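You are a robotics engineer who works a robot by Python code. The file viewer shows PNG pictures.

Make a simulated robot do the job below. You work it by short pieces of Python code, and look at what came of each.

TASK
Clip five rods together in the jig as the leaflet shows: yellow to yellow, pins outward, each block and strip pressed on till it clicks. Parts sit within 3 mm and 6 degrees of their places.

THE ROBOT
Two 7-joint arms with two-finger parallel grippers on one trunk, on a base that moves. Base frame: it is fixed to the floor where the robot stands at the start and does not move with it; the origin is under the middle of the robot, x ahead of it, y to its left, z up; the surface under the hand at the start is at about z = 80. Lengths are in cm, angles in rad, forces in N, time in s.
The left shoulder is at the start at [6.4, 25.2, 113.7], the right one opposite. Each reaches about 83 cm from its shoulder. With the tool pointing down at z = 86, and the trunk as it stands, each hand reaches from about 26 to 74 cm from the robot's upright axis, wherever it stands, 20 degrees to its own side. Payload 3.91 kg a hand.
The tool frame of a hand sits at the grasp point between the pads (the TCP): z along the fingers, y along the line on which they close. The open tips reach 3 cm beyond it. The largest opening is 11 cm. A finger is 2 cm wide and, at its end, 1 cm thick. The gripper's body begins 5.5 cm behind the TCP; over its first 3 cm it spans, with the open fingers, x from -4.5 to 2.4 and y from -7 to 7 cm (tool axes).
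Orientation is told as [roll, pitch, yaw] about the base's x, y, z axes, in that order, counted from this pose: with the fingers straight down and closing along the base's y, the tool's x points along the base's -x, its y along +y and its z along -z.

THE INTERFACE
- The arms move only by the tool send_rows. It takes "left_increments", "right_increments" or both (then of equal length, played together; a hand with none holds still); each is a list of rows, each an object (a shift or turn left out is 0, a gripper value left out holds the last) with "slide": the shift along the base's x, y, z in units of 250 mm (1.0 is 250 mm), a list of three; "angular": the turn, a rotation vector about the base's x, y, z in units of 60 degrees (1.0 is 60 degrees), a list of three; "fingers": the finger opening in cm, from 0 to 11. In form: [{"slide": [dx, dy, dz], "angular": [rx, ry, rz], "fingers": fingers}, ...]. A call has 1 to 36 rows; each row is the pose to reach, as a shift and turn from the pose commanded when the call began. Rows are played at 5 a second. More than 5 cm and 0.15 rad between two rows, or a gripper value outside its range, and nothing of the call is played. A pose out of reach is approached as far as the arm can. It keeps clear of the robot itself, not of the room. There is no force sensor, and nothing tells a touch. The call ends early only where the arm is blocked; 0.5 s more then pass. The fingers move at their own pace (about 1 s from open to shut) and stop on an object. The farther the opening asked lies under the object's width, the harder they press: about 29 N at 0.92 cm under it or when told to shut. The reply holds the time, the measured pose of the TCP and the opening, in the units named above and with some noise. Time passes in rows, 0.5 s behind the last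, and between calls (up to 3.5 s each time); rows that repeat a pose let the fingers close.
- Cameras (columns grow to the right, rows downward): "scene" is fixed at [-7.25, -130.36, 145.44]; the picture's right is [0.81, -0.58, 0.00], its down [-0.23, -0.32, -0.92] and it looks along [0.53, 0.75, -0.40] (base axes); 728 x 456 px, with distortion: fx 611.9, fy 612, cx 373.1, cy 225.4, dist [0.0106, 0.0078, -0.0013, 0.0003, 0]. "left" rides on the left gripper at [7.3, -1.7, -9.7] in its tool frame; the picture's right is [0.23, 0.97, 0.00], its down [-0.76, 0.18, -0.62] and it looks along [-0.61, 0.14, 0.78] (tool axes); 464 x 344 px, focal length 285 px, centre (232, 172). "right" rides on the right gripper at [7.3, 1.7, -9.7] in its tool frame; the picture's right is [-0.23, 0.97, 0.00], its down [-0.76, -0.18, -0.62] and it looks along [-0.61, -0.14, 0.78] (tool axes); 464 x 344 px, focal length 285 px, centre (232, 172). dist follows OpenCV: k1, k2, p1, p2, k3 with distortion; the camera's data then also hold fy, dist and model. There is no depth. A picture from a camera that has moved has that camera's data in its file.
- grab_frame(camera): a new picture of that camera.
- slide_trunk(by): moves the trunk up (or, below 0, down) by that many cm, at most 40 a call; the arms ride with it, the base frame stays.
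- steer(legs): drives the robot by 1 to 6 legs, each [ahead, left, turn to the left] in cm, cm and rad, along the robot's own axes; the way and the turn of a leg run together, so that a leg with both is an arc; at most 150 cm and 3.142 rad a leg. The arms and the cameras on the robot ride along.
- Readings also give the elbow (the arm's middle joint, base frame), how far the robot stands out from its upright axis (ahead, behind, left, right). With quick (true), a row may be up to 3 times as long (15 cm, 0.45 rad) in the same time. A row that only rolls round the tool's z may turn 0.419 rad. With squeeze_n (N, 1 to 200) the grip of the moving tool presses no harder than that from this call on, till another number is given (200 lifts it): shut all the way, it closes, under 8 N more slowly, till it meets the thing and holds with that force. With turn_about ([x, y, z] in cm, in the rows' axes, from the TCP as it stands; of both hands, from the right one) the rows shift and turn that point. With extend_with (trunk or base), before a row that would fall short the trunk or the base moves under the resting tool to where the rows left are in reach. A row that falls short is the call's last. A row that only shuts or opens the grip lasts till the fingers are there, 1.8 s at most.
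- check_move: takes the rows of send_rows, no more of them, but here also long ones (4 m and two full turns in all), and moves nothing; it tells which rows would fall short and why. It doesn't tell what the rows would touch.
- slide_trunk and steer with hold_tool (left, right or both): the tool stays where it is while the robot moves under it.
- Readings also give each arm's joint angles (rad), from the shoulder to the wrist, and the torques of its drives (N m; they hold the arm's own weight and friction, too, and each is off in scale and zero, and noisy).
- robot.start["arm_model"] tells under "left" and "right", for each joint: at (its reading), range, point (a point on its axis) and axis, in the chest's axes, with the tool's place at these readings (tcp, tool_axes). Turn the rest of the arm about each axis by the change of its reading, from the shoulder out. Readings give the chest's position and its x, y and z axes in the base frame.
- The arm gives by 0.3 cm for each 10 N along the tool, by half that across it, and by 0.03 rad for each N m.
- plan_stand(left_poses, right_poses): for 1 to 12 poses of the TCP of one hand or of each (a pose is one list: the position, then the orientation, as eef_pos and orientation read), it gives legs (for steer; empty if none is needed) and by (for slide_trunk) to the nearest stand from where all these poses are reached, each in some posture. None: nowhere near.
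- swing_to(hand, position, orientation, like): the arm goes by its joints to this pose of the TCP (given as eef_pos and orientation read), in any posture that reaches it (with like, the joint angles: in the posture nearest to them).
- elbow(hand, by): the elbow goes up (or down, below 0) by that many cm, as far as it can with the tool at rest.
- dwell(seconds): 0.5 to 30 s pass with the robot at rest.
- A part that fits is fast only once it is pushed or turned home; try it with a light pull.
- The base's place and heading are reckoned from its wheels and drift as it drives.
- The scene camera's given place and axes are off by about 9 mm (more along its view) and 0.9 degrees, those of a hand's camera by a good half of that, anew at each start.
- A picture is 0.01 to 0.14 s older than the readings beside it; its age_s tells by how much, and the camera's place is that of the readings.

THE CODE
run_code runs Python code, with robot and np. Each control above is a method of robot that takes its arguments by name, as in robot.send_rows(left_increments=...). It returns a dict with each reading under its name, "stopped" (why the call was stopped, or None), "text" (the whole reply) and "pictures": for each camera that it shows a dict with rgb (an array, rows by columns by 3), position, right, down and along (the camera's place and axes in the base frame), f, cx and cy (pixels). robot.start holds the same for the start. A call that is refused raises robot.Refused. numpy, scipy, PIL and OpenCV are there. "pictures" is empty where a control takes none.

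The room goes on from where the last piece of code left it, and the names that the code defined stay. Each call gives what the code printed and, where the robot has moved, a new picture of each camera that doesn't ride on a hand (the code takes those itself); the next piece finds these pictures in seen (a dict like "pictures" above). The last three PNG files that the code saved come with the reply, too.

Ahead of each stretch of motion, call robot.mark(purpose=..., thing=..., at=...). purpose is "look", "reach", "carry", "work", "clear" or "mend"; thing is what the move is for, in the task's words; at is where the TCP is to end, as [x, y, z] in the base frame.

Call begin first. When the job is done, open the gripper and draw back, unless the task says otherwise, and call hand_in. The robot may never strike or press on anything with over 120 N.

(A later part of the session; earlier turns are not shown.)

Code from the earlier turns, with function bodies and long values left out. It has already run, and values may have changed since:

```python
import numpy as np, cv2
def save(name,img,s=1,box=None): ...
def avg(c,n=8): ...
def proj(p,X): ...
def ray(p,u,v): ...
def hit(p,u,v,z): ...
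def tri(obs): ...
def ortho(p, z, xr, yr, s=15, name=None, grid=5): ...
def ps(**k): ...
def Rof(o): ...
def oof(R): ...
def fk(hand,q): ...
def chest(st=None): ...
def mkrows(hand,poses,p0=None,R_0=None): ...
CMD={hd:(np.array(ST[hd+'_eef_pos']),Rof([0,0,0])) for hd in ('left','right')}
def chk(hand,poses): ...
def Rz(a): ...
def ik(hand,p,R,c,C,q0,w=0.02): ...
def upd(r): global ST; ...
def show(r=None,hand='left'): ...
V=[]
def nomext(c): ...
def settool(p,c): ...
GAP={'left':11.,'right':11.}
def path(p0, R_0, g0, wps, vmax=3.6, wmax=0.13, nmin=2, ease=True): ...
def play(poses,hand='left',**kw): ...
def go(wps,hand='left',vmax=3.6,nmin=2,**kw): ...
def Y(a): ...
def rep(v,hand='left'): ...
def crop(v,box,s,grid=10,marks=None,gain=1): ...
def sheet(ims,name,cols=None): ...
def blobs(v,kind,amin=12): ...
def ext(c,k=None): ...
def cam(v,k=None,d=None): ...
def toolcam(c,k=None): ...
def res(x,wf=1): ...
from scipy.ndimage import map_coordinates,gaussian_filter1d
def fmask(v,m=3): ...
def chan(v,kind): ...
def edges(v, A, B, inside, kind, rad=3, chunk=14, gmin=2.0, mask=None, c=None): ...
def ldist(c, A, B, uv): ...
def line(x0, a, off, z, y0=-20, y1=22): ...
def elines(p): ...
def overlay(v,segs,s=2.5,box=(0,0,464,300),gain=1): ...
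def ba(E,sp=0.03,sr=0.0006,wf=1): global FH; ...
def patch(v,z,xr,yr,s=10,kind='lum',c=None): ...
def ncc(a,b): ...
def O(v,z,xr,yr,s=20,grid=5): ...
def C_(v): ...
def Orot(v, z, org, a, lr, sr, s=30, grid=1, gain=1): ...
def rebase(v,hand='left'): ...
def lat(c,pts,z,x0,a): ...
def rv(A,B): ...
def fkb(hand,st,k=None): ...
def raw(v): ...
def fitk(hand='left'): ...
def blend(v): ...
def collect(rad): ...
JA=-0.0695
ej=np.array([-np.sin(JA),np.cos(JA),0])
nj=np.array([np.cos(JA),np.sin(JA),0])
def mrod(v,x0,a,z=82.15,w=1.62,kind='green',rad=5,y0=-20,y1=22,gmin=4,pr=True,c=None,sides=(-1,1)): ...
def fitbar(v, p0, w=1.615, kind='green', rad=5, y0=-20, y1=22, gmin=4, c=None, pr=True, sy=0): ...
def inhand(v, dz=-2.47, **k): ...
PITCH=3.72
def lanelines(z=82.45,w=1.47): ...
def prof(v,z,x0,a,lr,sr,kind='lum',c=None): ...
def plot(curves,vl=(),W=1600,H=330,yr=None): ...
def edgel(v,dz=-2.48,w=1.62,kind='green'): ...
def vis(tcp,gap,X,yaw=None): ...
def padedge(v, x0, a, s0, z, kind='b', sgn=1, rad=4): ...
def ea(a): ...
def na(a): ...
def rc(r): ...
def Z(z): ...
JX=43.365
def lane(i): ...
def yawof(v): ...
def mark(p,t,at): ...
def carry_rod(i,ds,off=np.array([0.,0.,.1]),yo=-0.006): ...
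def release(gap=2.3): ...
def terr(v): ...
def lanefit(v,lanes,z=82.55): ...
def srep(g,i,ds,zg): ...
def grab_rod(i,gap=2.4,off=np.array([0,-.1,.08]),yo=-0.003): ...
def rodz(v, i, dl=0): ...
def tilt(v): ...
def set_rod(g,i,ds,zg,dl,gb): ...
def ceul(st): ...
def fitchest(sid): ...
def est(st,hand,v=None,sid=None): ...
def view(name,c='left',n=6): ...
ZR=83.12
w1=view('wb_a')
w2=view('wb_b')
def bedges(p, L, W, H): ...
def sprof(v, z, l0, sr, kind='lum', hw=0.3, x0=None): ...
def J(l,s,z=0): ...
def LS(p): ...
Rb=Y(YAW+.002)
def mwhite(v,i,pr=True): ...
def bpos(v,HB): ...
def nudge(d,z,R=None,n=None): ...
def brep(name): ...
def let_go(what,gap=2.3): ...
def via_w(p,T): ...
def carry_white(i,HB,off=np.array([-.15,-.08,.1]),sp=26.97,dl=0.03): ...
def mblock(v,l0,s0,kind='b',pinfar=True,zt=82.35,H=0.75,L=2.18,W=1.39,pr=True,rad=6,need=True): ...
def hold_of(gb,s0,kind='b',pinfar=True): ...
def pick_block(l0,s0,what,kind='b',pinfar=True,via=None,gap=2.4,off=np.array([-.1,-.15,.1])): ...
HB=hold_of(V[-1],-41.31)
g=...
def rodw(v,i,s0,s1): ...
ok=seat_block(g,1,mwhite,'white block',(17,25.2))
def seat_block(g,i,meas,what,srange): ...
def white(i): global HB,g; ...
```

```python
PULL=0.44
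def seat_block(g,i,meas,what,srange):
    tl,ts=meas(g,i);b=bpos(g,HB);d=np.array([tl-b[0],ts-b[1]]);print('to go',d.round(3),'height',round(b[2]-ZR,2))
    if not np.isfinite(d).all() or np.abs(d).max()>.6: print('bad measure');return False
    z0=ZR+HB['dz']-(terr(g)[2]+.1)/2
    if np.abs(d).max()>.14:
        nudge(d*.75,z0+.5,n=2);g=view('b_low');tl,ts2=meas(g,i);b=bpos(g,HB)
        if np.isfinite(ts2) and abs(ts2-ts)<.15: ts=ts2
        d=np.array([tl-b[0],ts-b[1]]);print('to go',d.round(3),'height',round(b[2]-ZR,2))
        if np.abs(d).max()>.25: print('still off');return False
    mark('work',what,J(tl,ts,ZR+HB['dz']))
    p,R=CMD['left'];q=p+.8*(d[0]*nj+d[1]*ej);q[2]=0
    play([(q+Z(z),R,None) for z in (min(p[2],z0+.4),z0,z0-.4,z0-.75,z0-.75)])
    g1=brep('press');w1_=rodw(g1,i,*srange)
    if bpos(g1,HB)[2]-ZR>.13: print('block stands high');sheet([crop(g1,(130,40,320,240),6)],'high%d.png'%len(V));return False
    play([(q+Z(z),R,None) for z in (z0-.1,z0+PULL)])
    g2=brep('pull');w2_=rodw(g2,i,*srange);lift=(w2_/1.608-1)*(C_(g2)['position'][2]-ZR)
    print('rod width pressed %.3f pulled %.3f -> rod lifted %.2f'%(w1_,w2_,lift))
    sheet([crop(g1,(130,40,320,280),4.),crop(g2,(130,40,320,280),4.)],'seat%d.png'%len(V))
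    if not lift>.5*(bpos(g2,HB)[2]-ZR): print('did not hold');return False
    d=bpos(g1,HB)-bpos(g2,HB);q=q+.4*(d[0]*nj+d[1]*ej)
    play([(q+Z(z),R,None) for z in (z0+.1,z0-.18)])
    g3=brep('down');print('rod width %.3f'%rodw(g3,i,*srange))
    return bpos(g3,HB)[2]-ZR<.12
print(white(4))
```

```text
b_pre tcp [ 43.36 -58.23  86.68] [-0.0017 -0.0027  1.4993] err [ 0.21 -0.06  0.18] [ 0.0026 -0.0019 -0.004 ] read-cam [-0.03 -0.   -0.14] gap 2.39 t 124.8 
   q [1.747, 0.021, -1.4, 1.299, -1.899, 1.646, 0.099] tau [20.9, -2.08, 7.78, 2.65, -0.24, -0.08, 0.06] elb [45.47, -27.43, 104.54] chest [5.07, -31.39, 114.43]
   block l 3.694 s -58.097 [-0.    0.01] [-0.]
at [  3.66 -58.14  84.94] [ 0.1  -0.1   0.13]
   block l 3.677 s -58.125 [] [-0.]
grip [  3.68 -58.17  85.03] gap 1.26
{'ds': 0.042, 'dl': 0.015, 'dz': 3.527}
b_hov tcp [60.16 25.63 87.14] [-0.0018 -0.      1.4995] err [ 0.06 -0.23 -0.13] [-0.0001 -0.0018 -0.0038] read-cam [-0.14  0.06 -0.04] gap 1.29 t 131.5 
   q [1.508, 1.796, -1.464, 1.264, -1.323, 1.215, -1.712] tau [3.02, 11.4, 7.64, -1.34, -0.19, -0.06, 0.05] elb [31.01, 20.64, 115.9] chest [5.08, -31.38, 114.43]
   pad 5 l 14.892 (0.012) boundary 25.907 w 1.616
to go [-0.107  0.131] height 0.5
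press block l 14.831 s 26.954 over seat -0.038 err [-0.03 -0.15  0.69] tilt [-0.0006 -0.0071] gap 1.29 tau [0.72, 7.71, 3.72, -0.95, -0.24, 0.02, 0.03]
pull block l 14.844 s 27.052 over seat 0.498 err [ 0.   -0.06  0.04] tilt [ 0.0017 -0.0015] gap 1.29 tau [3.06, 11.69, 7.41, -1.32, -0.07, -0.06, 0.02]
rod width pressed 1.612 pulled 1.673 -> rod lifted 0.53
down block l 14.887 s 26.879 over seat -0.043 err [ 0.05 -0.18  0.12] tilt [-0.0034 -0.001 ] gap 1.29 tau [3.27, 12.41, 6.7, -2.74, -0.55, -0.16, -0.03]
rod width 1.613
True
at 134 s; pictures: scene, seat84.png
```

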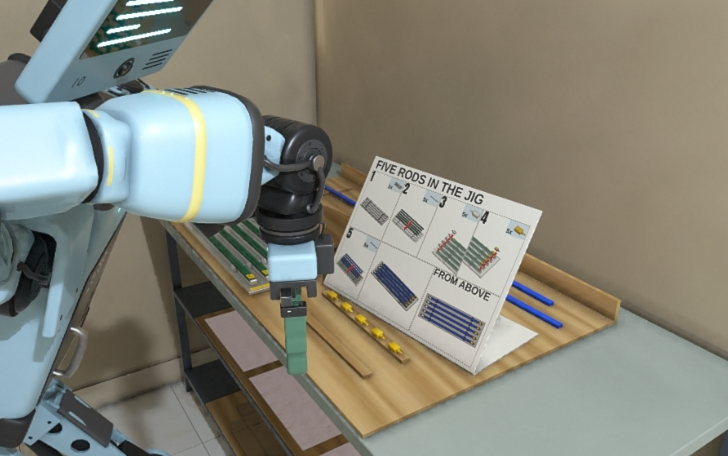

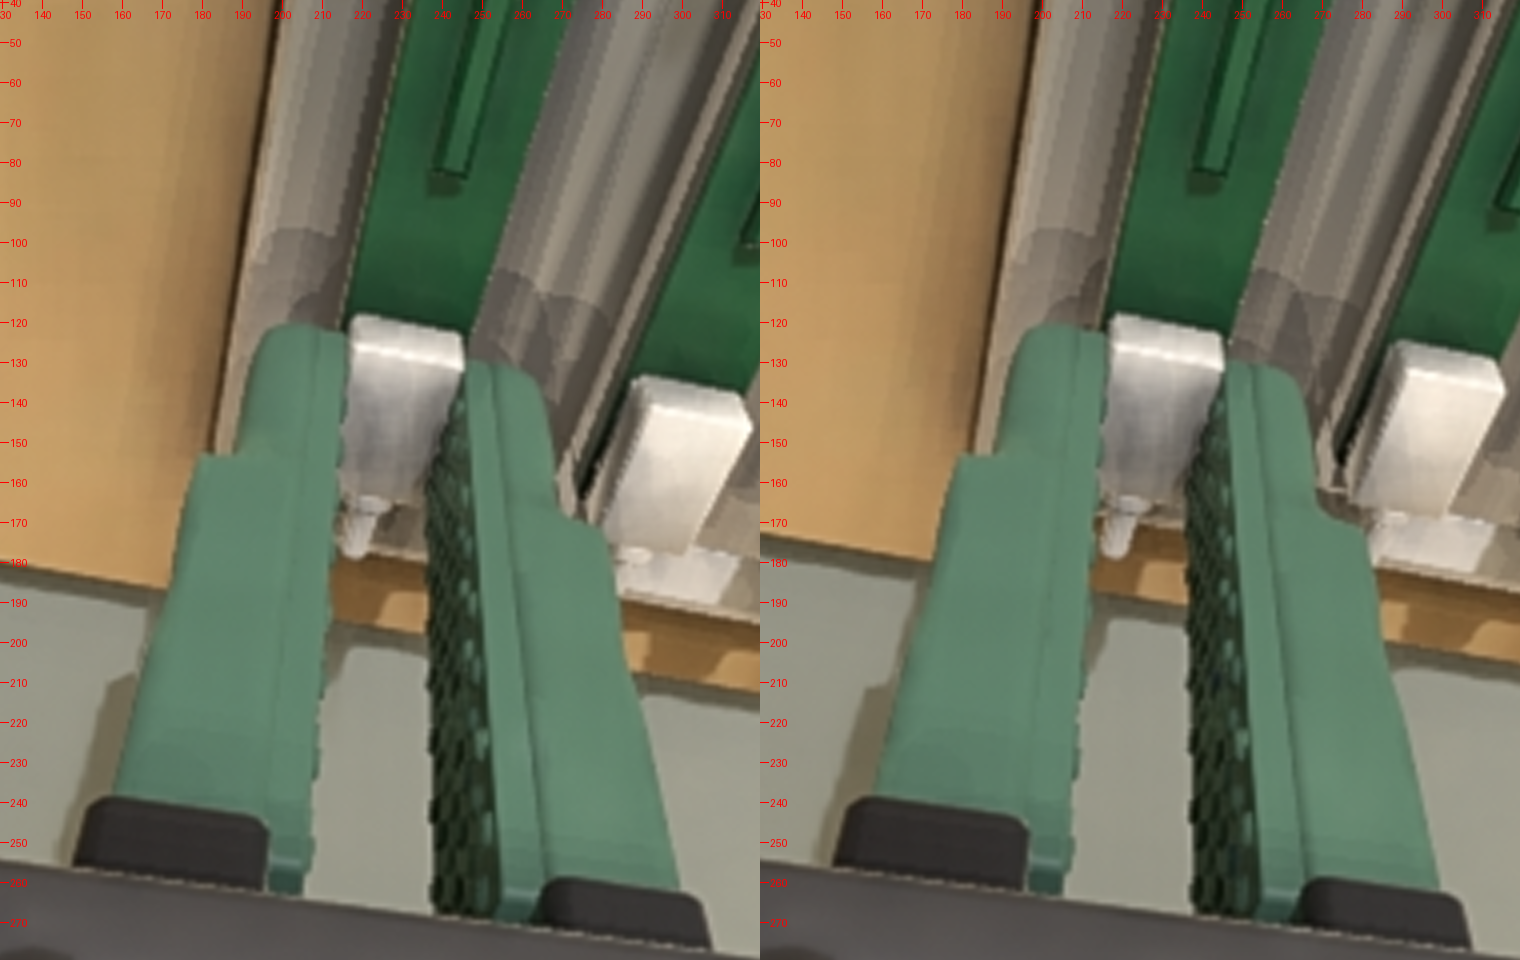

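```python
c=C_(w1)
sheet([crop(w1,(0,0,150,220),5),crop(w2,(0,0,150,240),4.6)],'leafcrop.png')
def fitedge(v,a,b,kind,sign):
    a=np.array(a,float);b=np.array(b,float);d=(b-a)/np.linalg.norm(b-a);n=np.array([-d[1],d[0]])*sign;I=chan(v,kind);P_=[]
    for t in np.linspace(.05,.95,12):
        o=np.arange(-4,4,.25);base=a+(b-a)*t;G=base+o[:,None]*n;pr=map_coordinates(I,[G[:,1],G[:,0]],order=1)
        P_.append(base+o[np.argmax(gaussian_filter1d(pr,2,order=1))]*n)
    P_=np.array(P_);m=P_.mean(0);u=np.linalg.svd(P_-m)[2][0];return m+u*((a-m)@u),m+u*((b-m)@u)
a1,b1=fitedge(w1,(116,2),(134.5,132),'b',1);a2,b2=fitedge(w1,(134,133),(3,205),'b',1);print(a1,b1,a2,b2)
A=hit(c,*a1,81.0);Bc=hit(c,*b1,81.0);e=(A-Bc)/np.linalg.norm(A-Bc)
d=ray(c,*b2);Tp=c['position']+d*((Bc-c['position'])@e)/(d@e);u=(Tp-Bc)/np.linalg.norm(Tp-Bc)
LEAF=dict(o=Bc,e=e,u=u,n=np.cross(e,u)*np.sign(np.cross(e,u)[2]))
print(Bc,e,u,'lean',np.degrees(np.arccos(u[2])),'top corner',Bc+u*30)
m=mblock(w1,11.77,-35.74,'yellow',False);print(m)
for i in range(2):
    t=J(m[0],m[1]-5.62*i,84.9)
    for nm,(l,s_,z) in dict(tip=(2.34,1,-3.1),step=(3.1,1,-.8),body=(7,2.4,5.5),back=(7,4.5,5.5),camera=(4,-7,7)).items():
        print(i,nm,round(float((t+l*nj+s_*ej+Z(z)-Bc)@LEAF['n']),2),end='; ')
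    print()
```

```text
[115.96459234   2.00525353] [135.23605827 131.89078906] [133.88179119 132.79070343] [  3.73288738 206.29762594]
[ 54.49471234 -30.01350526  81.        ] [ 0.07736559 -0.99700279  0.        ] [0.50014486 0.03881032 0.86507161] lean 30.10911736987237 top corner [ 69.49905801 -28.84919556 106.95214815]
   block l 11.741 s -35.755 [ 0. -0.] [-0.]
(np.float64(11.74055548430565), np.float64(-35.75459627292866))
0 tip 0.34; 0 step 0.85; 0 body 0.49; 0 back 0.23; 0 camera 5.0; 
1 tip 1.06; 1 step 1.56; 1 body 1.21; 1 back 0.94; 1 camera 5.72;
at 134 s; pictures: leafcrop.png
```

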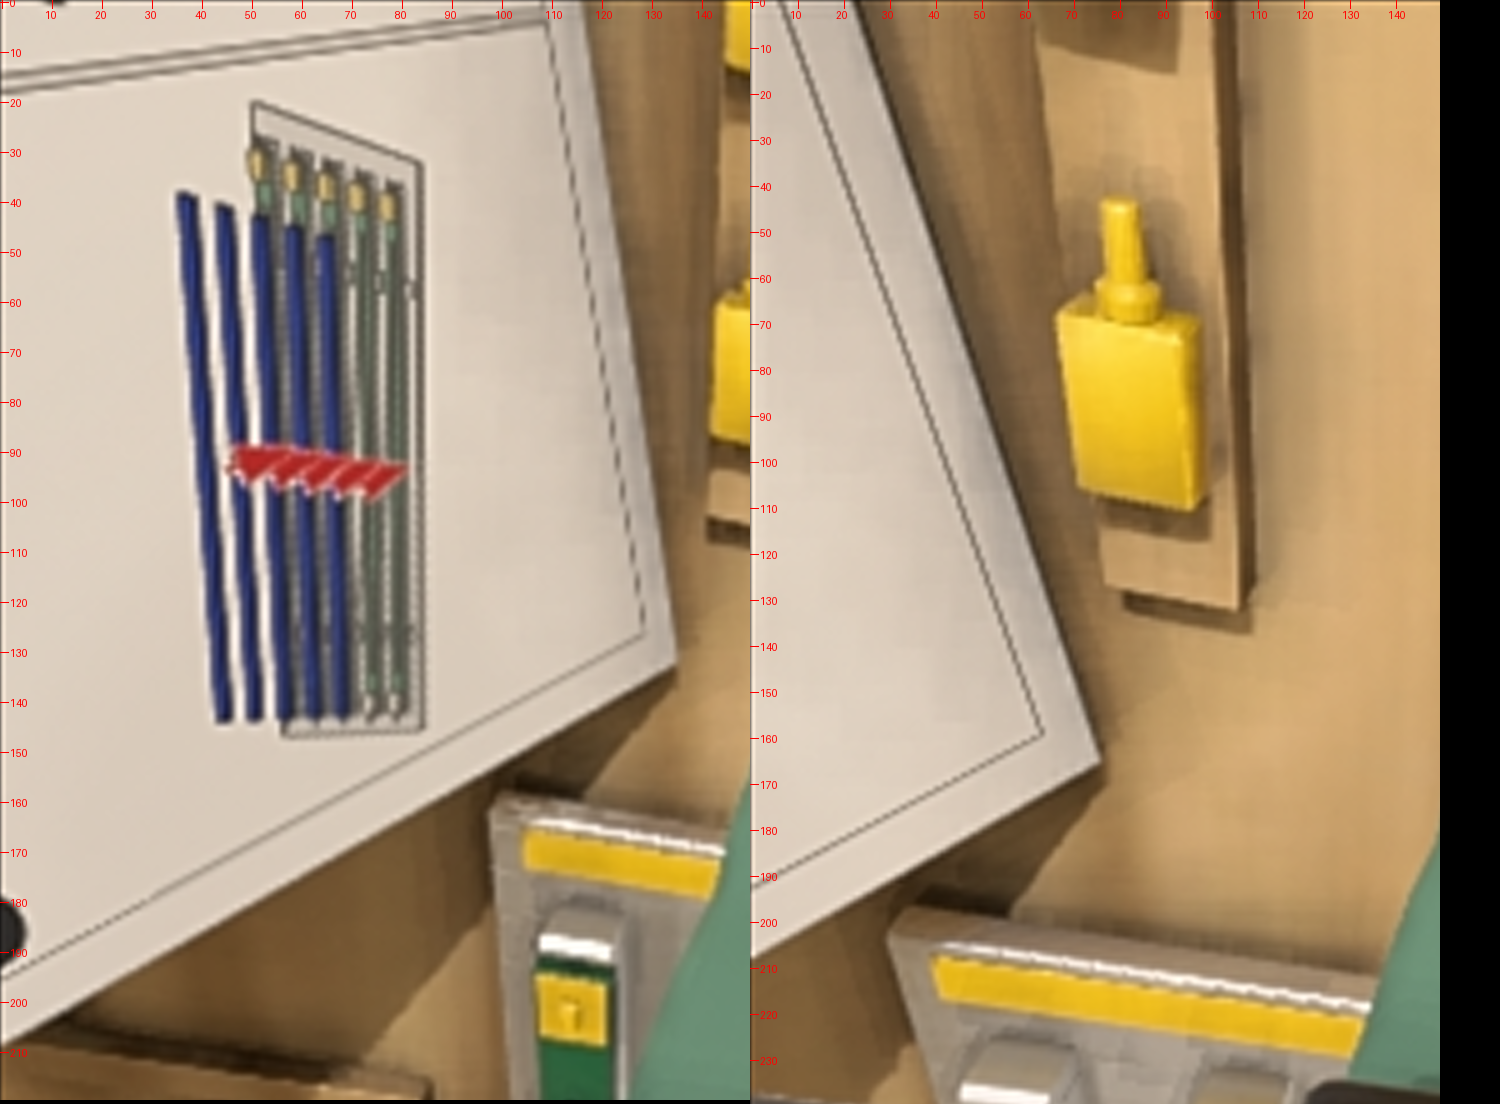

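```python
print(tri([(C_(w1),135.3,132.2),(C_(w2),76.2,164.8)]))
def hand_pts(gap):
    pts=[]
    for x in np.linspace(-1,1,2):
        for s_ in(-1,1): pts+=[[x,s_*(gap/2+1.14),3.1],[x,s_*(gap/2+1.9),.8]]
    for x in np.linspace(-4.5,2.4,5):
        for y in np.linspace(-7,7,8): pts+=[[x,y,-5.5],[x,y,-8.5]]
    t,_=ext('left')
    for d in np.array(np.meshgrid([-2.5,0,2.5],[-2.5,0,2.5],[-2.5,0,1.5])).reshape(3,-1).T: pts.append(t+d)
    return np.array(pts,float)
def leafdist(X):
    d=np.atleast_2d(X)-LEAF['o'];a=np.clip(d@LEAF['e'],0,42.5);b=np.clip(d@LEAF['u'],0,30.2)
    return np.linalg.norm(d-a[:,None]*LEAF['e']-b[:,None]*LEAF['u'],axis=1)
def leafclear(poses): return min(leafdist(p+hand_pts(g_ or 2.4)@R.T).min() for p,R,g_ in poses)
SY=-21.05
def ypath(p,T,zs):
    return [(p+Z(2.0),Rb,None),([p[0]-.3,p[1]+3,89.0],Rb,None)]+([([min(T[0],52.8)-.3,-28.5,89.0],Rb,None)] if T[0]>53 else [])+[(T+[-.5 if T[0]>53 else .8,-2.5,88.9],Rb,None),(T+Z(zs+1.5),Rb,None),(T+Z(zs+0.75),Rb,None)]
for i in range(5):
    p=J(11.74,-35.75-5.62*(4-i),84.95);T=J(i*PITCH,SY)
    ps=path(p,Rb,1.3,ypath(p,T,86.55),vmax=4.4)
    print('block',5-i,'lane',i+1,len(ps),'leaflet %.2f'%leafclear(ps[2:]+[(T+Z(86.5),Rb,2.3)]))
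for i in (0,1):
    T=J(i*PITCH,SY)
    print(robot.check_move(left_increments=mkrows('left',[(np.array([52,-10,90.]),Rb,None),(J(11.74,-35.75,85),Rb,None),(J(11,-32,89),Rb,None),(T+[.8,-2.5,88.9],Rb,None),(T+Z(86.),Rb,None),(T+Z(89),Rb,None)]))['text'])
print(robot.check_move(left_increments=mkrows('left',[(np.array([52,-10,90.]),Rb,None),(J(11.74,-35.75,89),Rb,None),(J(11.74,-58.2,89),Rb,None),(J(11.74,-58.2,84.8),Rb,None)]))['text'])
```

```text
(array([ 54.42115166, -30.18894051,  81.2841096 ]), [array([-0.1, -0.2]), array([0.2, 0.3])])
block 5 lane 1 12 leaflet 5.49
block 4 lane 2 11 leaflet 4.65
block 3 lane 3 10 leaflet 3.55
block 2 lane 4 8 leaflet 2.42
block 1 lane 5 7 leaflet 1.25
every row is in reach
every row is in reach
every row is in reach
at 134 s; pictures: scene
```

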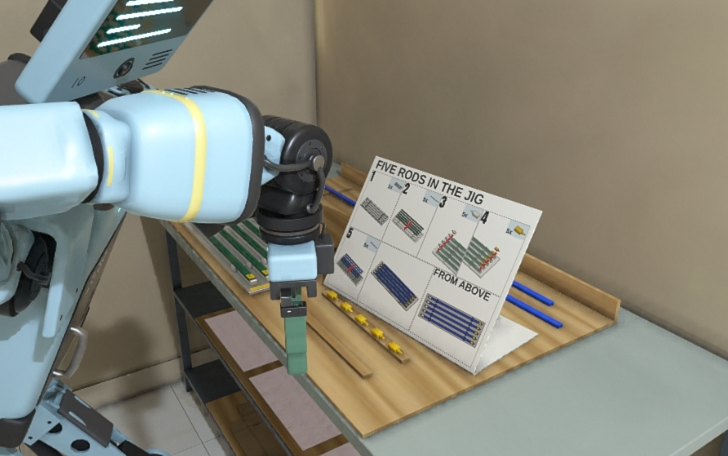

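```python
LEAF['o']=np.array([54.42,-30.19,81.28])-0.3*LEAF['u']
let_go('white block')
T=J(11.74-0.15,-35.75)-np.array([0,-.08,.1]);p=CMD['left'][0]
wp=[(p+Z(2.2),Rb,2.1),(np.array([p[0]-1.5,p[1]-6,90.3]),Rb,2.1),(np.array([53,-15,90.5]),Rb,2.1),(T+[-.2,4.5,89.5],Rb,2.1),(T+Z(86.6),Rb,2.1)]
ps=path(*CMD['left'],2.3,wp,vmax=4.4);print(leafclear(ps))
mark('reach','yellow block',T+Z(85))
play(ps)
g=view('y_pre');rep(g);m=mblock(g,11.74,-35.75,'yellow',False,rad=8);print(LS(g['tcp']))
crop(g,(0,0,464,300),3).save('y1.png')
```

```text
0.9421697420503323
y_pre tcp [ 52.48 -36.63  86.51] [-0.0006  0.0027  1.4983] err [ 0.04 -0.24  0.01] [-0.0028 -0.0005 -0.005 ] read-cam [-0.04 -0.06 -0.03] gap 2.08 t 138.8 
   q [1.642, 0.689, -1.29, 1.841, -1.862, 1.665, -0.049] tau [17.7, 1.21, 8.38, 2.5, -0.23, 0.01, 0.04] elb [50.09, -5.62, 103.48] chest [4.94, -31.38, 114.21]
   block l 11.703 s -35.789 [ 0.03 -0.03] [-0.]
[ 11.64047708 -35.90605146  86.51214244]
at 139 s; pictures: scene, y1.png
```

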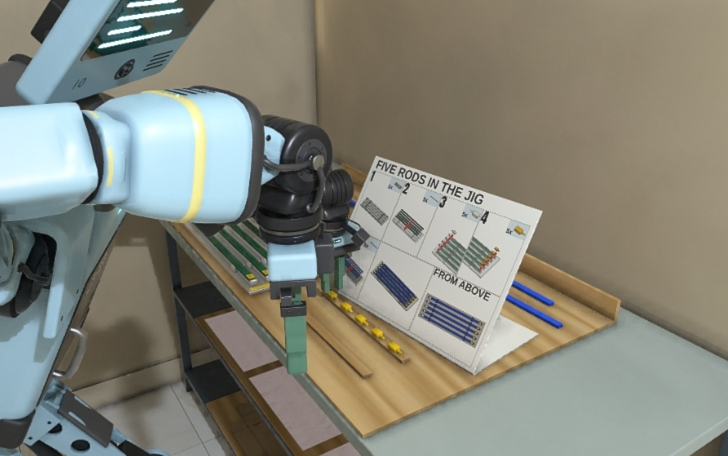

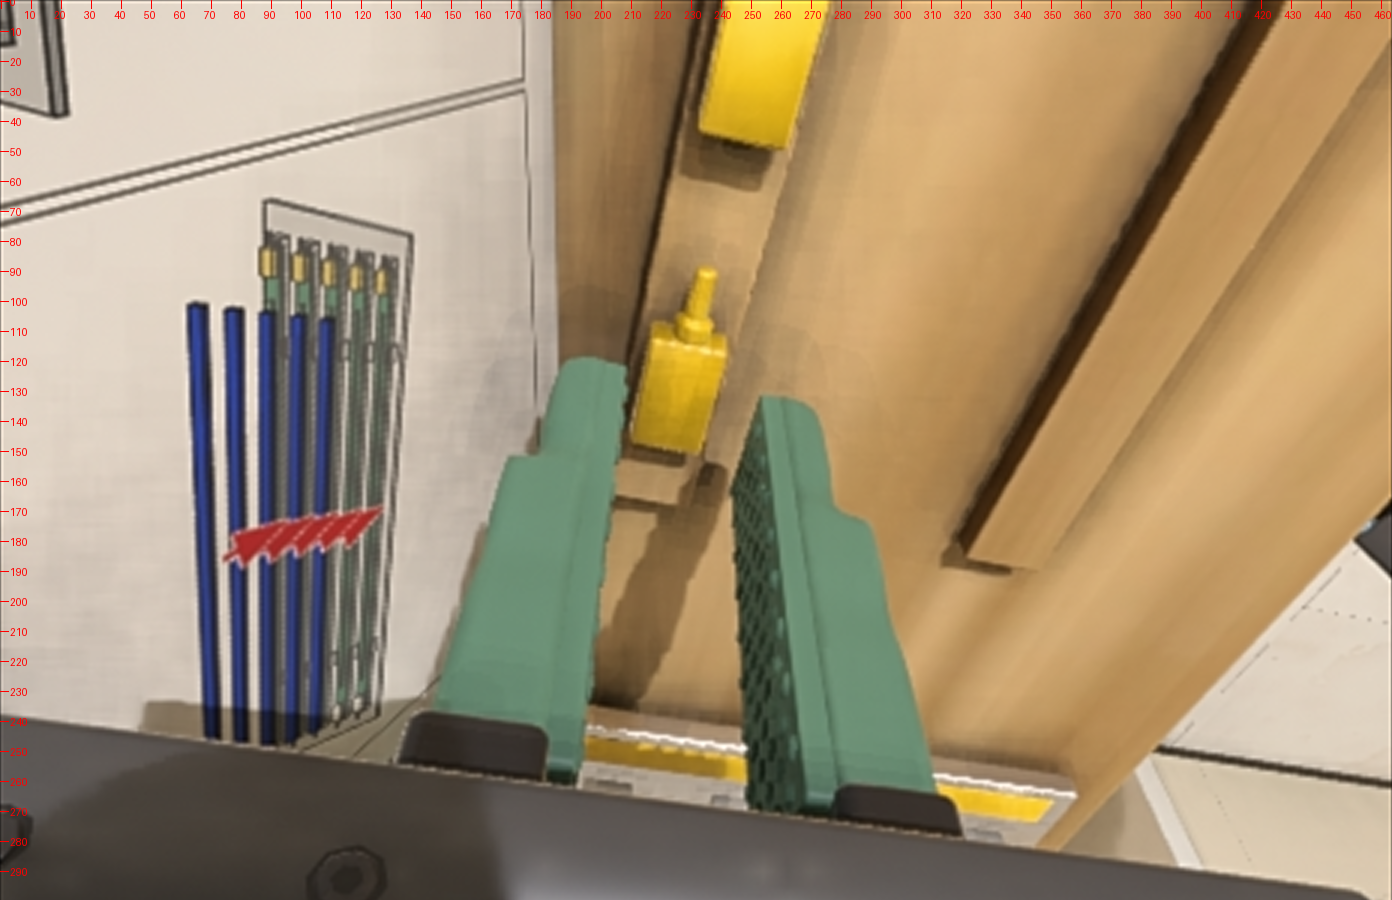

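```python
t=LS(g['tcp'])
nudge([-0.02,(m[1]-t[1])*.7],84.93,n=3)
g=view('y_at');t=LS(g['tcp']);print('at',t.round(2),terr(g).round(2),tilt(g).round(4))
HB=None
if 84.72<t[2]<85.2:
    play([(*CMD['left'],0.3)])
    HB=hold_of(view('y_grip'),m[1],'yellow',False)
def carry_yellow(i,HB,off=np.array([0,-.1,.1]),dl=-0.1,hz=1.6):
    p=CMD['left'][0];T=J(i*PITCH+dl-HB['dl'],SY-HB['ds'])-off;zs=ZR+HB['dz']
    mark('carry','yellow block',T+Z(zs))
    wp=[(p+[-.2,0,2.0],Rb,None),([p[0]-.8,p[1]+2,89.0],Rb,None)]+([([min(T[0],52.8)-.3,-28.5,89.2],Rb,None)] if T[0]>53 else [])+[(T+[-.5 if T[0]>53 else .8,-2.5,zs+2.5],Rb,None),(T+Z(zs+hz),Rb,None)]
    ps=path(*CMD['left'],GAP['left'],wp,vmax=4.2);print('leaflet',leafclear(ps[1:]).round(2));play(ps)
    g=view('y_hov');rep(g);return g
if HB:
    g=carry_yellow(0,HB);print(bpos(g,HB))
    sheet([crop(HB['gb'],(170,70,290,200),6),crop(g,(110,60,290,280),5)],'y2.png')
    Orot(g,ZR,(JX,0),JA,(-2,10),(-25,-15),90,grid=1).save('y3.png')
```

```text
at [ 11.71 -35.74  84.93] [ 0.13 -0.16 -0.  ] [-0.0028 -0.0003]
   block l 11.710 s -35.750 [] [-0.]
grip [ 11.71 -35.74  84.93] gap 1.27
{'ds': -0.012, 'dl': 0.015, 'dz': 3.429}
leaflet 2.81
y_hov tcp [ 41.76 -21.07  87.97] [-0.0011  0.0032  1.4986] err [-0.03 -0.19 -0.08] [-0.0033 -0.0009 -0.0047] read-cam [-0.06 -0.01 -0.03] gap 1.29 t 142.3 
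   q [1.501, 1.194, -1.251, 2.492, -1.838, 1.606, 0.119] tau [10.88, 4.78, 6.43, 2.42, -0.02, 0.08, 0.04] elb [44.89, 9.61, 106.46] chest [4.93, -31.38, 114.25]
[ -0.12312295 -21.15117903  84.5442404 ]
at 142 s; pictures: scene, y2.png, y3.png
```

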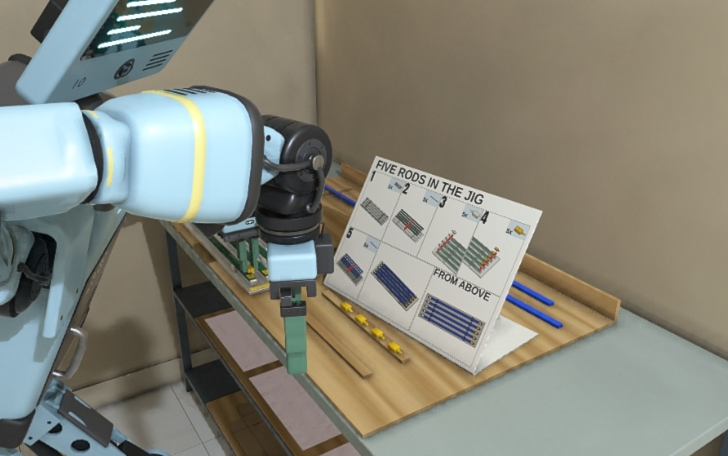

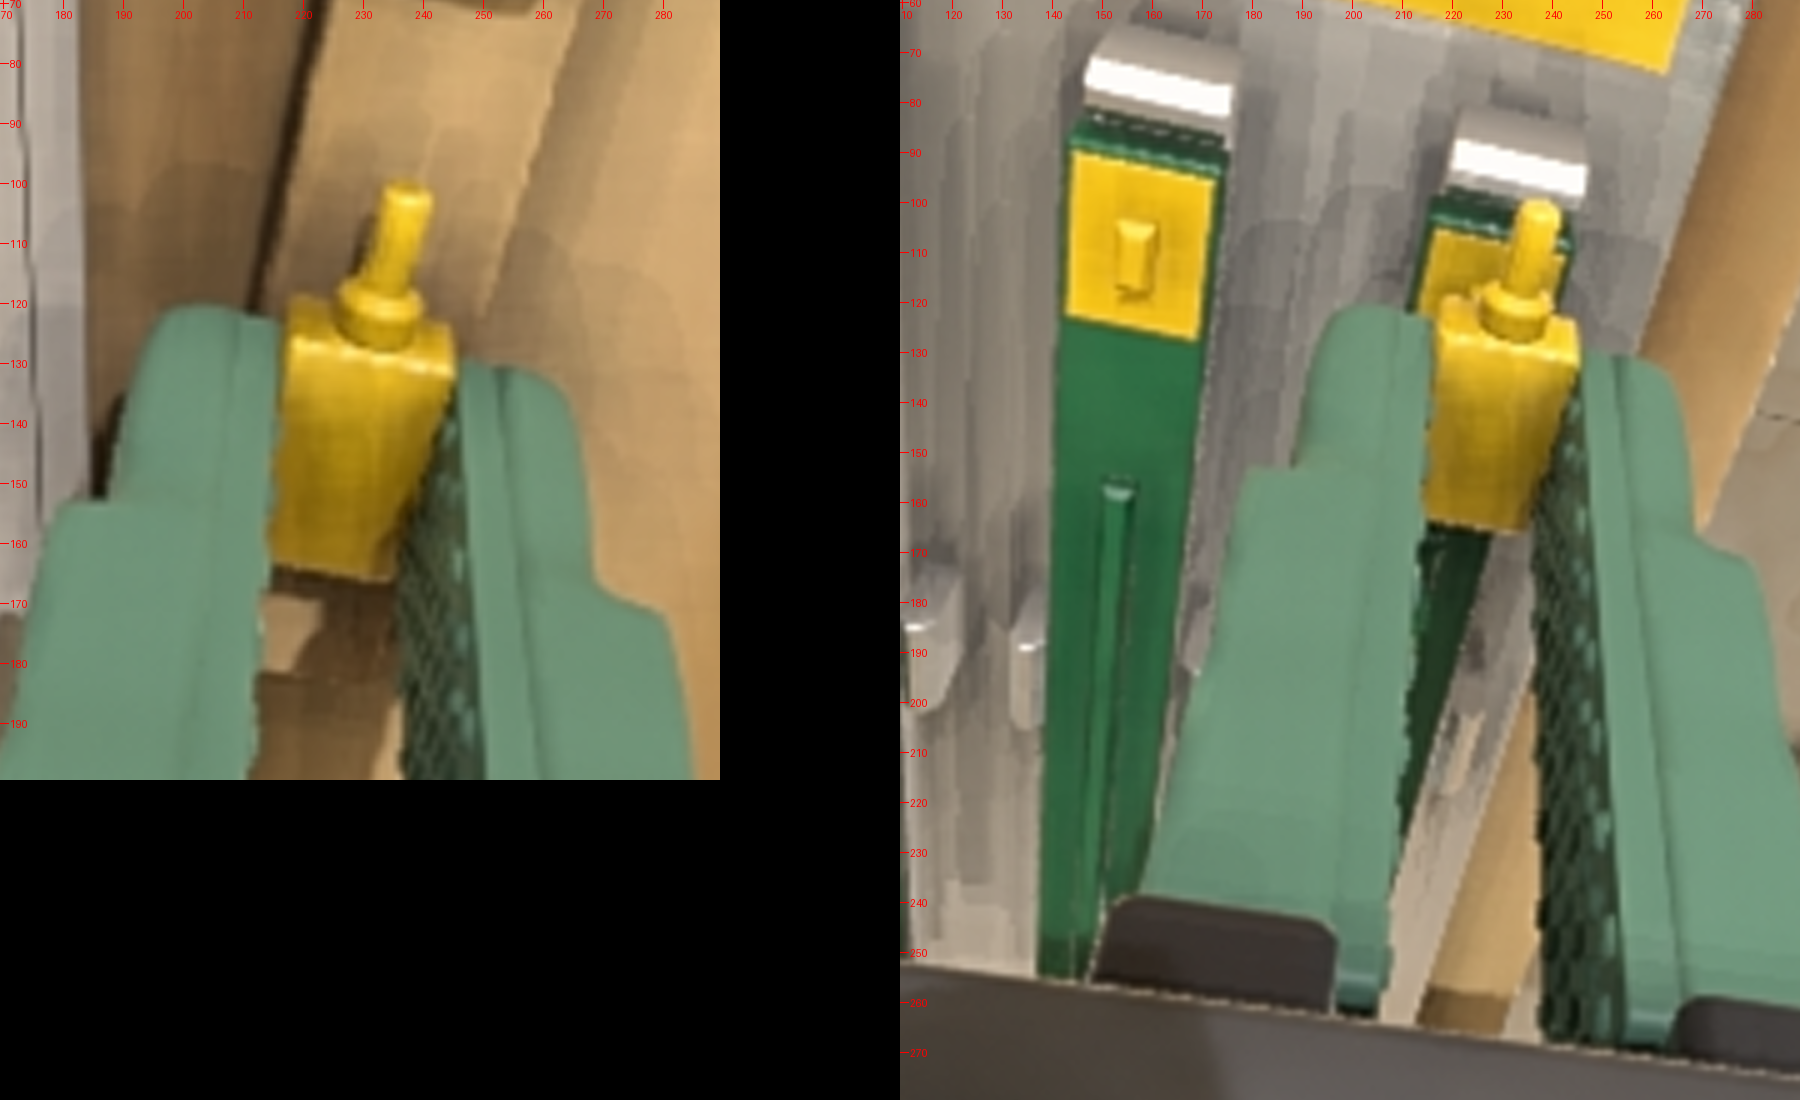

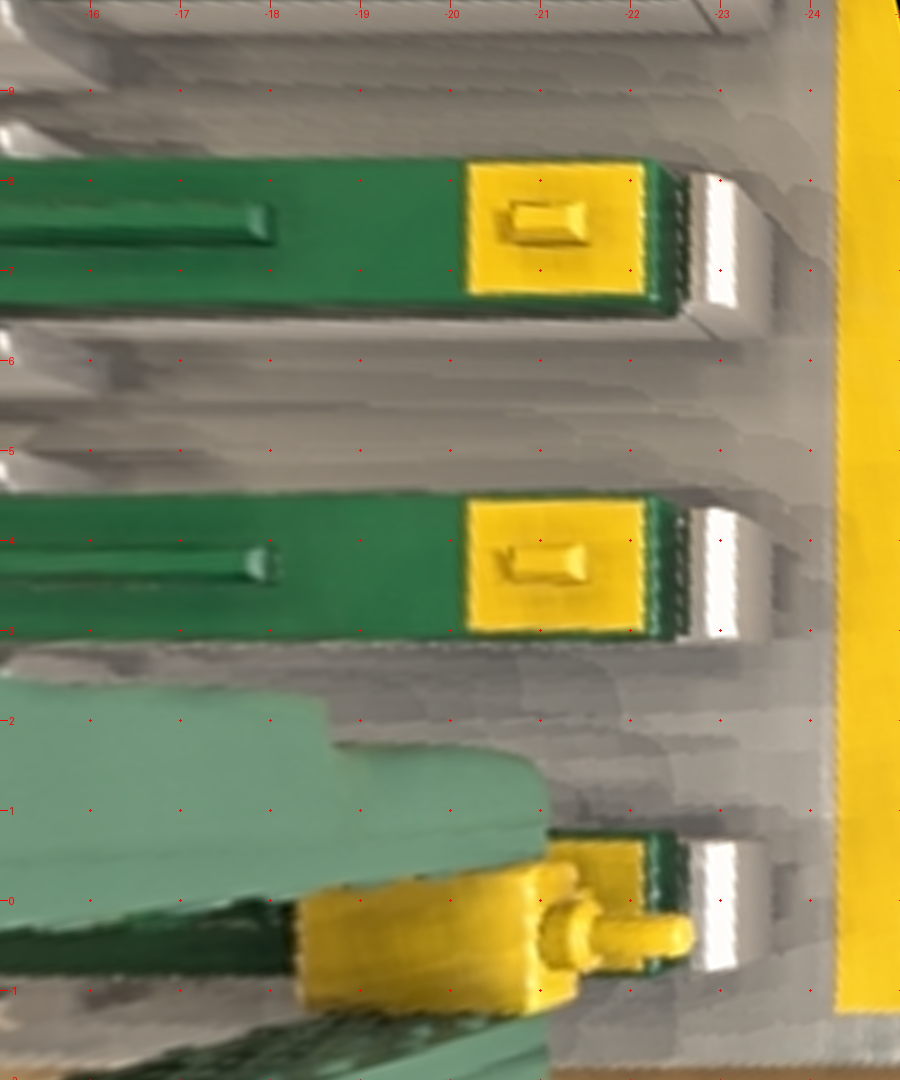

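```python
_chan=chan
def chan(v,kind): return -v['rgb'][...,0].astype(float) if kind=='nr' else _chan(v,kind)
def myellow(v,i,pr=True,s0=-21.15):
    c=C_(v);M=fmask(v,0);l0=i*PITCH-.04
    ls=[]
    pts=edges(v,J(l0-.81,-17.3,ZR),J(l0-.81,-12.5,ZR),nj,'nr',rad=5,c=c,mask=M,chunk=14,gmin=5)
    if pts: ls.append(np.median([LS(hit(c,*q,ZR))[0] for q in pts])+.81)
    l1=ls[0] if ls else l0
    pts=edges(v,J(l1+.2,s0-1,ZR),J(l1+.62,s0-1,ZR),ej,'r',rad=4,c=c,mask=M,chunk=100,gmin=10)
    sb=LS(hit(c,*pts[0],ZR))[1] if pts else np.nan
    hb=bpos(v,HB)[2]-ZR
    if hb>1 and pts:
        pts=edges(v,J(l1+.73,sb+.08,ZR),J(l1+.73,sb+.5,ZR),-nj,'r',rad=3,c=c,mask=M,chunk=100,gmin=10)
        if pts: ls.append(LS(hit(c,*pts[0],ZR))[0]-.73)
    if pr: print('   pad',i+1,'l',(np.array(ls)-i*PITCH).round(3),'centre s %.3f'%(sb+.99))
    return (ls[-1] if ls else np.nan),sb+.99
def endrow(v):
    # where the rod's green end lies in the picture, beside the pin
    I=np.clip(chan(v,'green')-8,0,None)[92:124,219:227].mean(1);return 92+(I@np.arange(len(I)))/I.sum()
def seat_yellow(g,i):
    tl,ts=myellow(g,i);b=bpos(g,HB);d=np.array([tl-b[0],ts-b[1]]);print('to go',d.round(3),'height',round(b[2]-ZR,2))
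    if not np.isfinite(d).all() or np.abs(d).max()>.6: print('bad measure');return False
    z0=ZR+HB['dz']-(terr(g)[2]+.1)/2
    if np.abs(d).max()>.12:
        nudge(d*.75,z0+.55,n=3);g=view('y_low');tl2,ts2=myellow(g,i);b=bpos(g,HB)
        if abs(ts2-ts)<.15: ts=(ts+ts2)/2
        if abs(tl2-tl)<.15: tl=(tl+tl2)/2
        d=np.array([tl-b[0],ts-b[1]]);print('to go',d.round(3),'height',round(b[2]-ZR,2))
        if np.abs(d).max()>.25: print('still off');return False
    mark('work','yellow block',J(tl,ts,ZR+HB['dz']))
    p,R=CMD['left'];q=p+.8*(d[0]*nj+d[1]*ej);q[2]=0
    play([(q+Z(z),R,None) for z in ([z0+.9] if p[2]>z0+1 else [])+[min(p[2],z0+.4),z0,z0-.4,z0-.75,z0-.75]])
    g1=brep('press')
    if bpos(g1,HB)[2]-ZR>.13: print('block stands high');crop(g1,(130,60,320,240),6).save('high%d.png'%len(V));return False
    play([(q+Z(z),R,None) for z in (z0-.1,z0+PULL)])
    g2=brep('pull');e1,e2=endrow(g1),endrow(g2)
    print('rod end row pressed %.1f pulled %.1f'%(e1,e2))
    sheet([crop(g1,(130,70,320,230),4.6),crop(g2,(130,70,320,230),4.6)],'seat%d.png'%len(V))
    if not abs(e1-e2)<1.2: print('did not hold?');return False
    d=bpos(g1,HB)-bpos(g2,HB);q=q+.4*(d[0]*nj+d[1]*ej)
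    play([(q+Z(z),R,None) for z in (z0+.1,z0-.18)])
    g3=brep('down')
    return bpos(g3,HB)[2]-ZR<.12
print(seat_yellow(g,0))
```

```text
pad 1 l [-0.034 -0.075] centre s -21.160
to go [ 0.048 -0.009] height 1.42
press block l -0.031 s -21.209 over seat 0.007 err [ 0.01 -0.24  0.77] tilt [-0.0053 -0.004 ] gap 1.29 tau [5.75, 4.84, 1.8, 0.55, -0.24, 0.04, 0.01]
pull block l -0.127 s -21.215 over seat 0.532 err [-0.08 -0.23  0.1 ] tilt [-0.0058 -0.0011] gap 1.29 tau [10.6, 5.57, 6.16, 2.31, -0.11, 0.21, -0.03]
rod end row pressed 115.6 pulled 115.4
down block l -0.047 s -21.206 over seat 0.015 err [-0.04 -0.23  0.21] tilt [-0.0054 -0.0019] gap 1.29 tau [10.16, 5.44, 5.77, 1.75, 0.04, 0.71, -0.01]
True
at 145 s; pictures: scene, seat91.png
```

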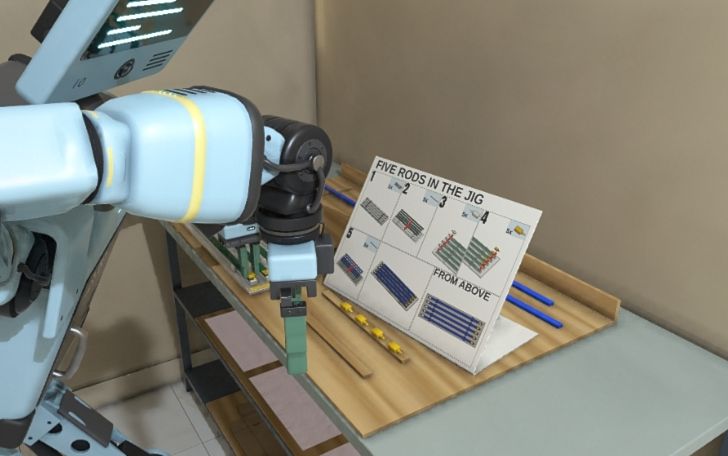

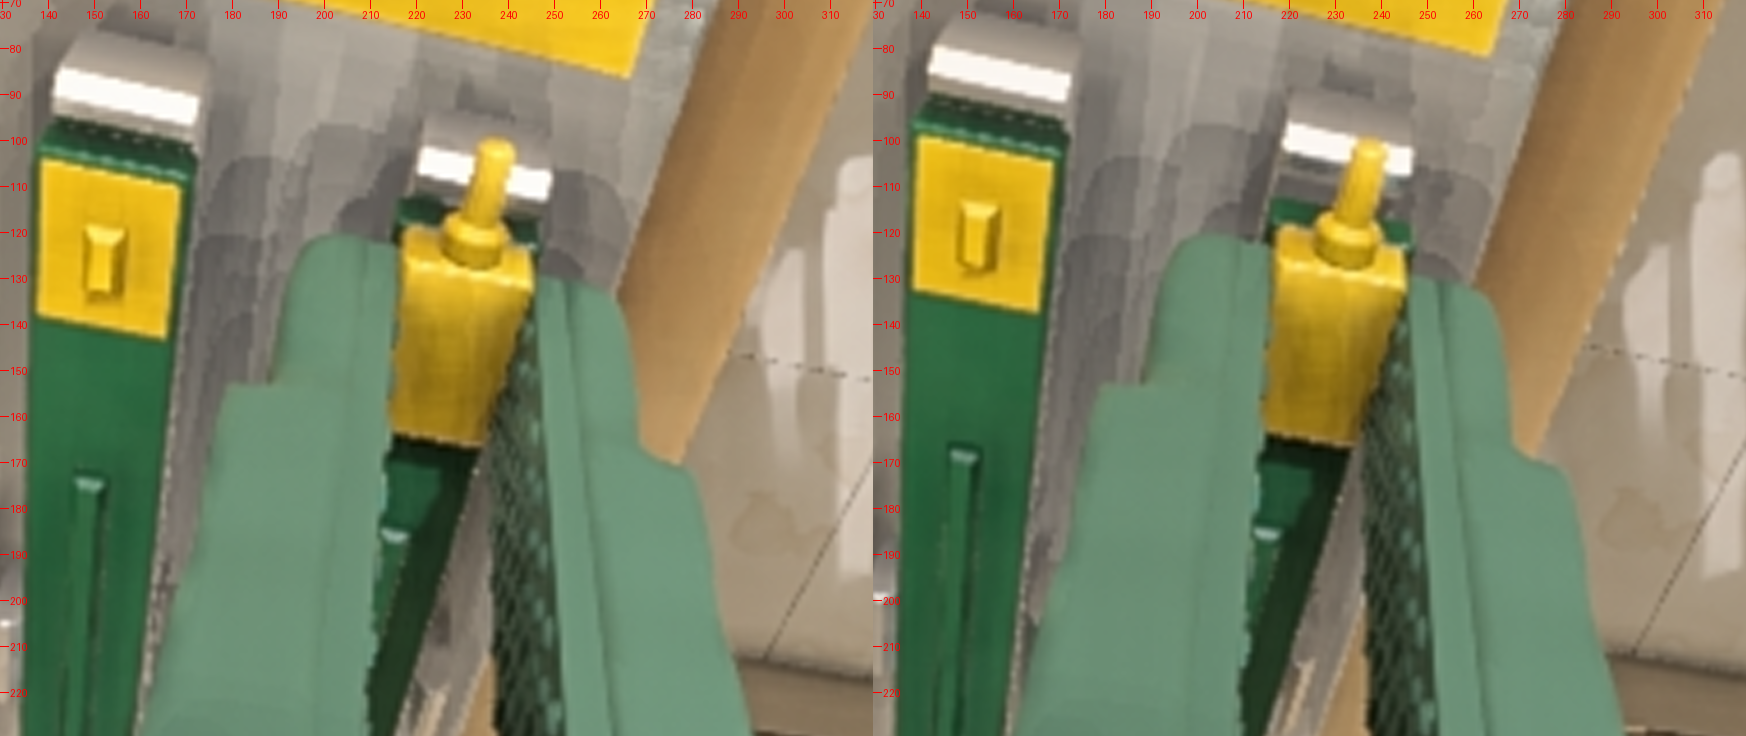

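```python
SY=-21.15
def via_y(p,T):
    w=[p+Z(2.2)]
    if p[0]>53: w+=[np.array([52.8,-25.5,89.5])]
    else: w+=[np.array([p[0]+1,p[1]-3,89.3])]
    return w+[T+[-.8,3.5,88.5]]
def yellow(i):
    global HB,g
    let_go('yellow block')
    s0=-35.76-5.6*i;T=J(11.72,s0)
    print('leaflet',leafclear(path(*CMD['left'],2.3,[(q,Rb,2.3) for q in via_y(CMD['left'][0],T)+[T+Z(86.6),T+Z(84.9)]])))
    HB=pick_block(11.72,s0,'yellow block','yellow',False,via=via_y,gap=2.3,off=np.array([.1,-.12,.1]))
    if not HB: return False
    g=carry_yellow(i,HB,off=np.array([0,-.15,.05]),dl=-0.04)
    return seat_yellow(g,i)
print(yellow(1))
```

```text
leaflet 0.7441973785863528
b_pre tcp [ 52.04 -41.96  86.52] [-0.      0.0031  1.499 ] err [-0.05 -0.01  0.02] [-0.0031  0.0002 -0.0043] read-cam [-0.08 -0.05 -0.05] gap 2.29 t 147.9 
   q [1.665, 0.531, -1.302, 1.705, -1.883, 1.676, -0.03] tau [18.95, 0.56, 8.45, 2.61, -0.23, -0.09, 0.05] elb [50.44, -11.35, 102.85] chest [4.98, -31.43, 114.32]
   block l 11.715 s -41.367 [ 0.02 -0.02] [-0.]
at [ 11.68 -41.46  85.06] [-0.06 -0.13  0.17]
   block l 11.684 s -41.312 [] [0.]
grip [ 11.68 -41.46  85.06] gap 1.27
{'ds': 0.148, 'dl': 0.015, 'dz': 3.56}
leaflet 3.48
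y_hov tcp [ 45.48 -21.46  88.22] [-0.0021  0.0059  1.4983] err [-0.06 -0.11 -0.01] [-0.006  -0.0017 -0.005 ] read-cam [ 0.09 -0.01 -0.1 ] gap 1.29 t 151.5 
   q [1.524, 1.189, -1.232, 2.374, -1.806, 1.597, 0.005] tau [11.78, 3.73, 6.74, 1.83, -0.05, 0.07, -0.01] elb [44.71, 9.48, 107.15] chest [4.97, -31.42, 114.35]
   pad 2 l [-0.08  -0.104] centre s -21.164
to go [-0.01  -0.029] height 1.54
press block l 3.700 s -21.245 over seat 0.005 err [ 0.  -0.2  0.8] tilt [-0.0053 -0.0053] gap 1.29 tau [7.41, 3.74, 3.12, 1.06, -0.18, -0.35, -0.03]
pull block l 3.596 s -21.322 over seat 0.557 err [-0.09 -0.27  0.16] tilt [-0.0074 -0.0012] gap 1.29 tau [11.79, 5.09, 7.2, 2.43, -0.02, 0.15, 0.04]
rod end row pressed 117.3 pulled 117.0
down block l 3.656 s -21.266 over seat -0.014 err [-0.07 -0.25  0.21] tilt [-0.0055 -0.0022] gap 1.29 tau [9.57, 3.57, 5.54, 1.73, -0.22, -0.31, 0.04]
True
at 154 s; pictures: scene, seat98.png
```

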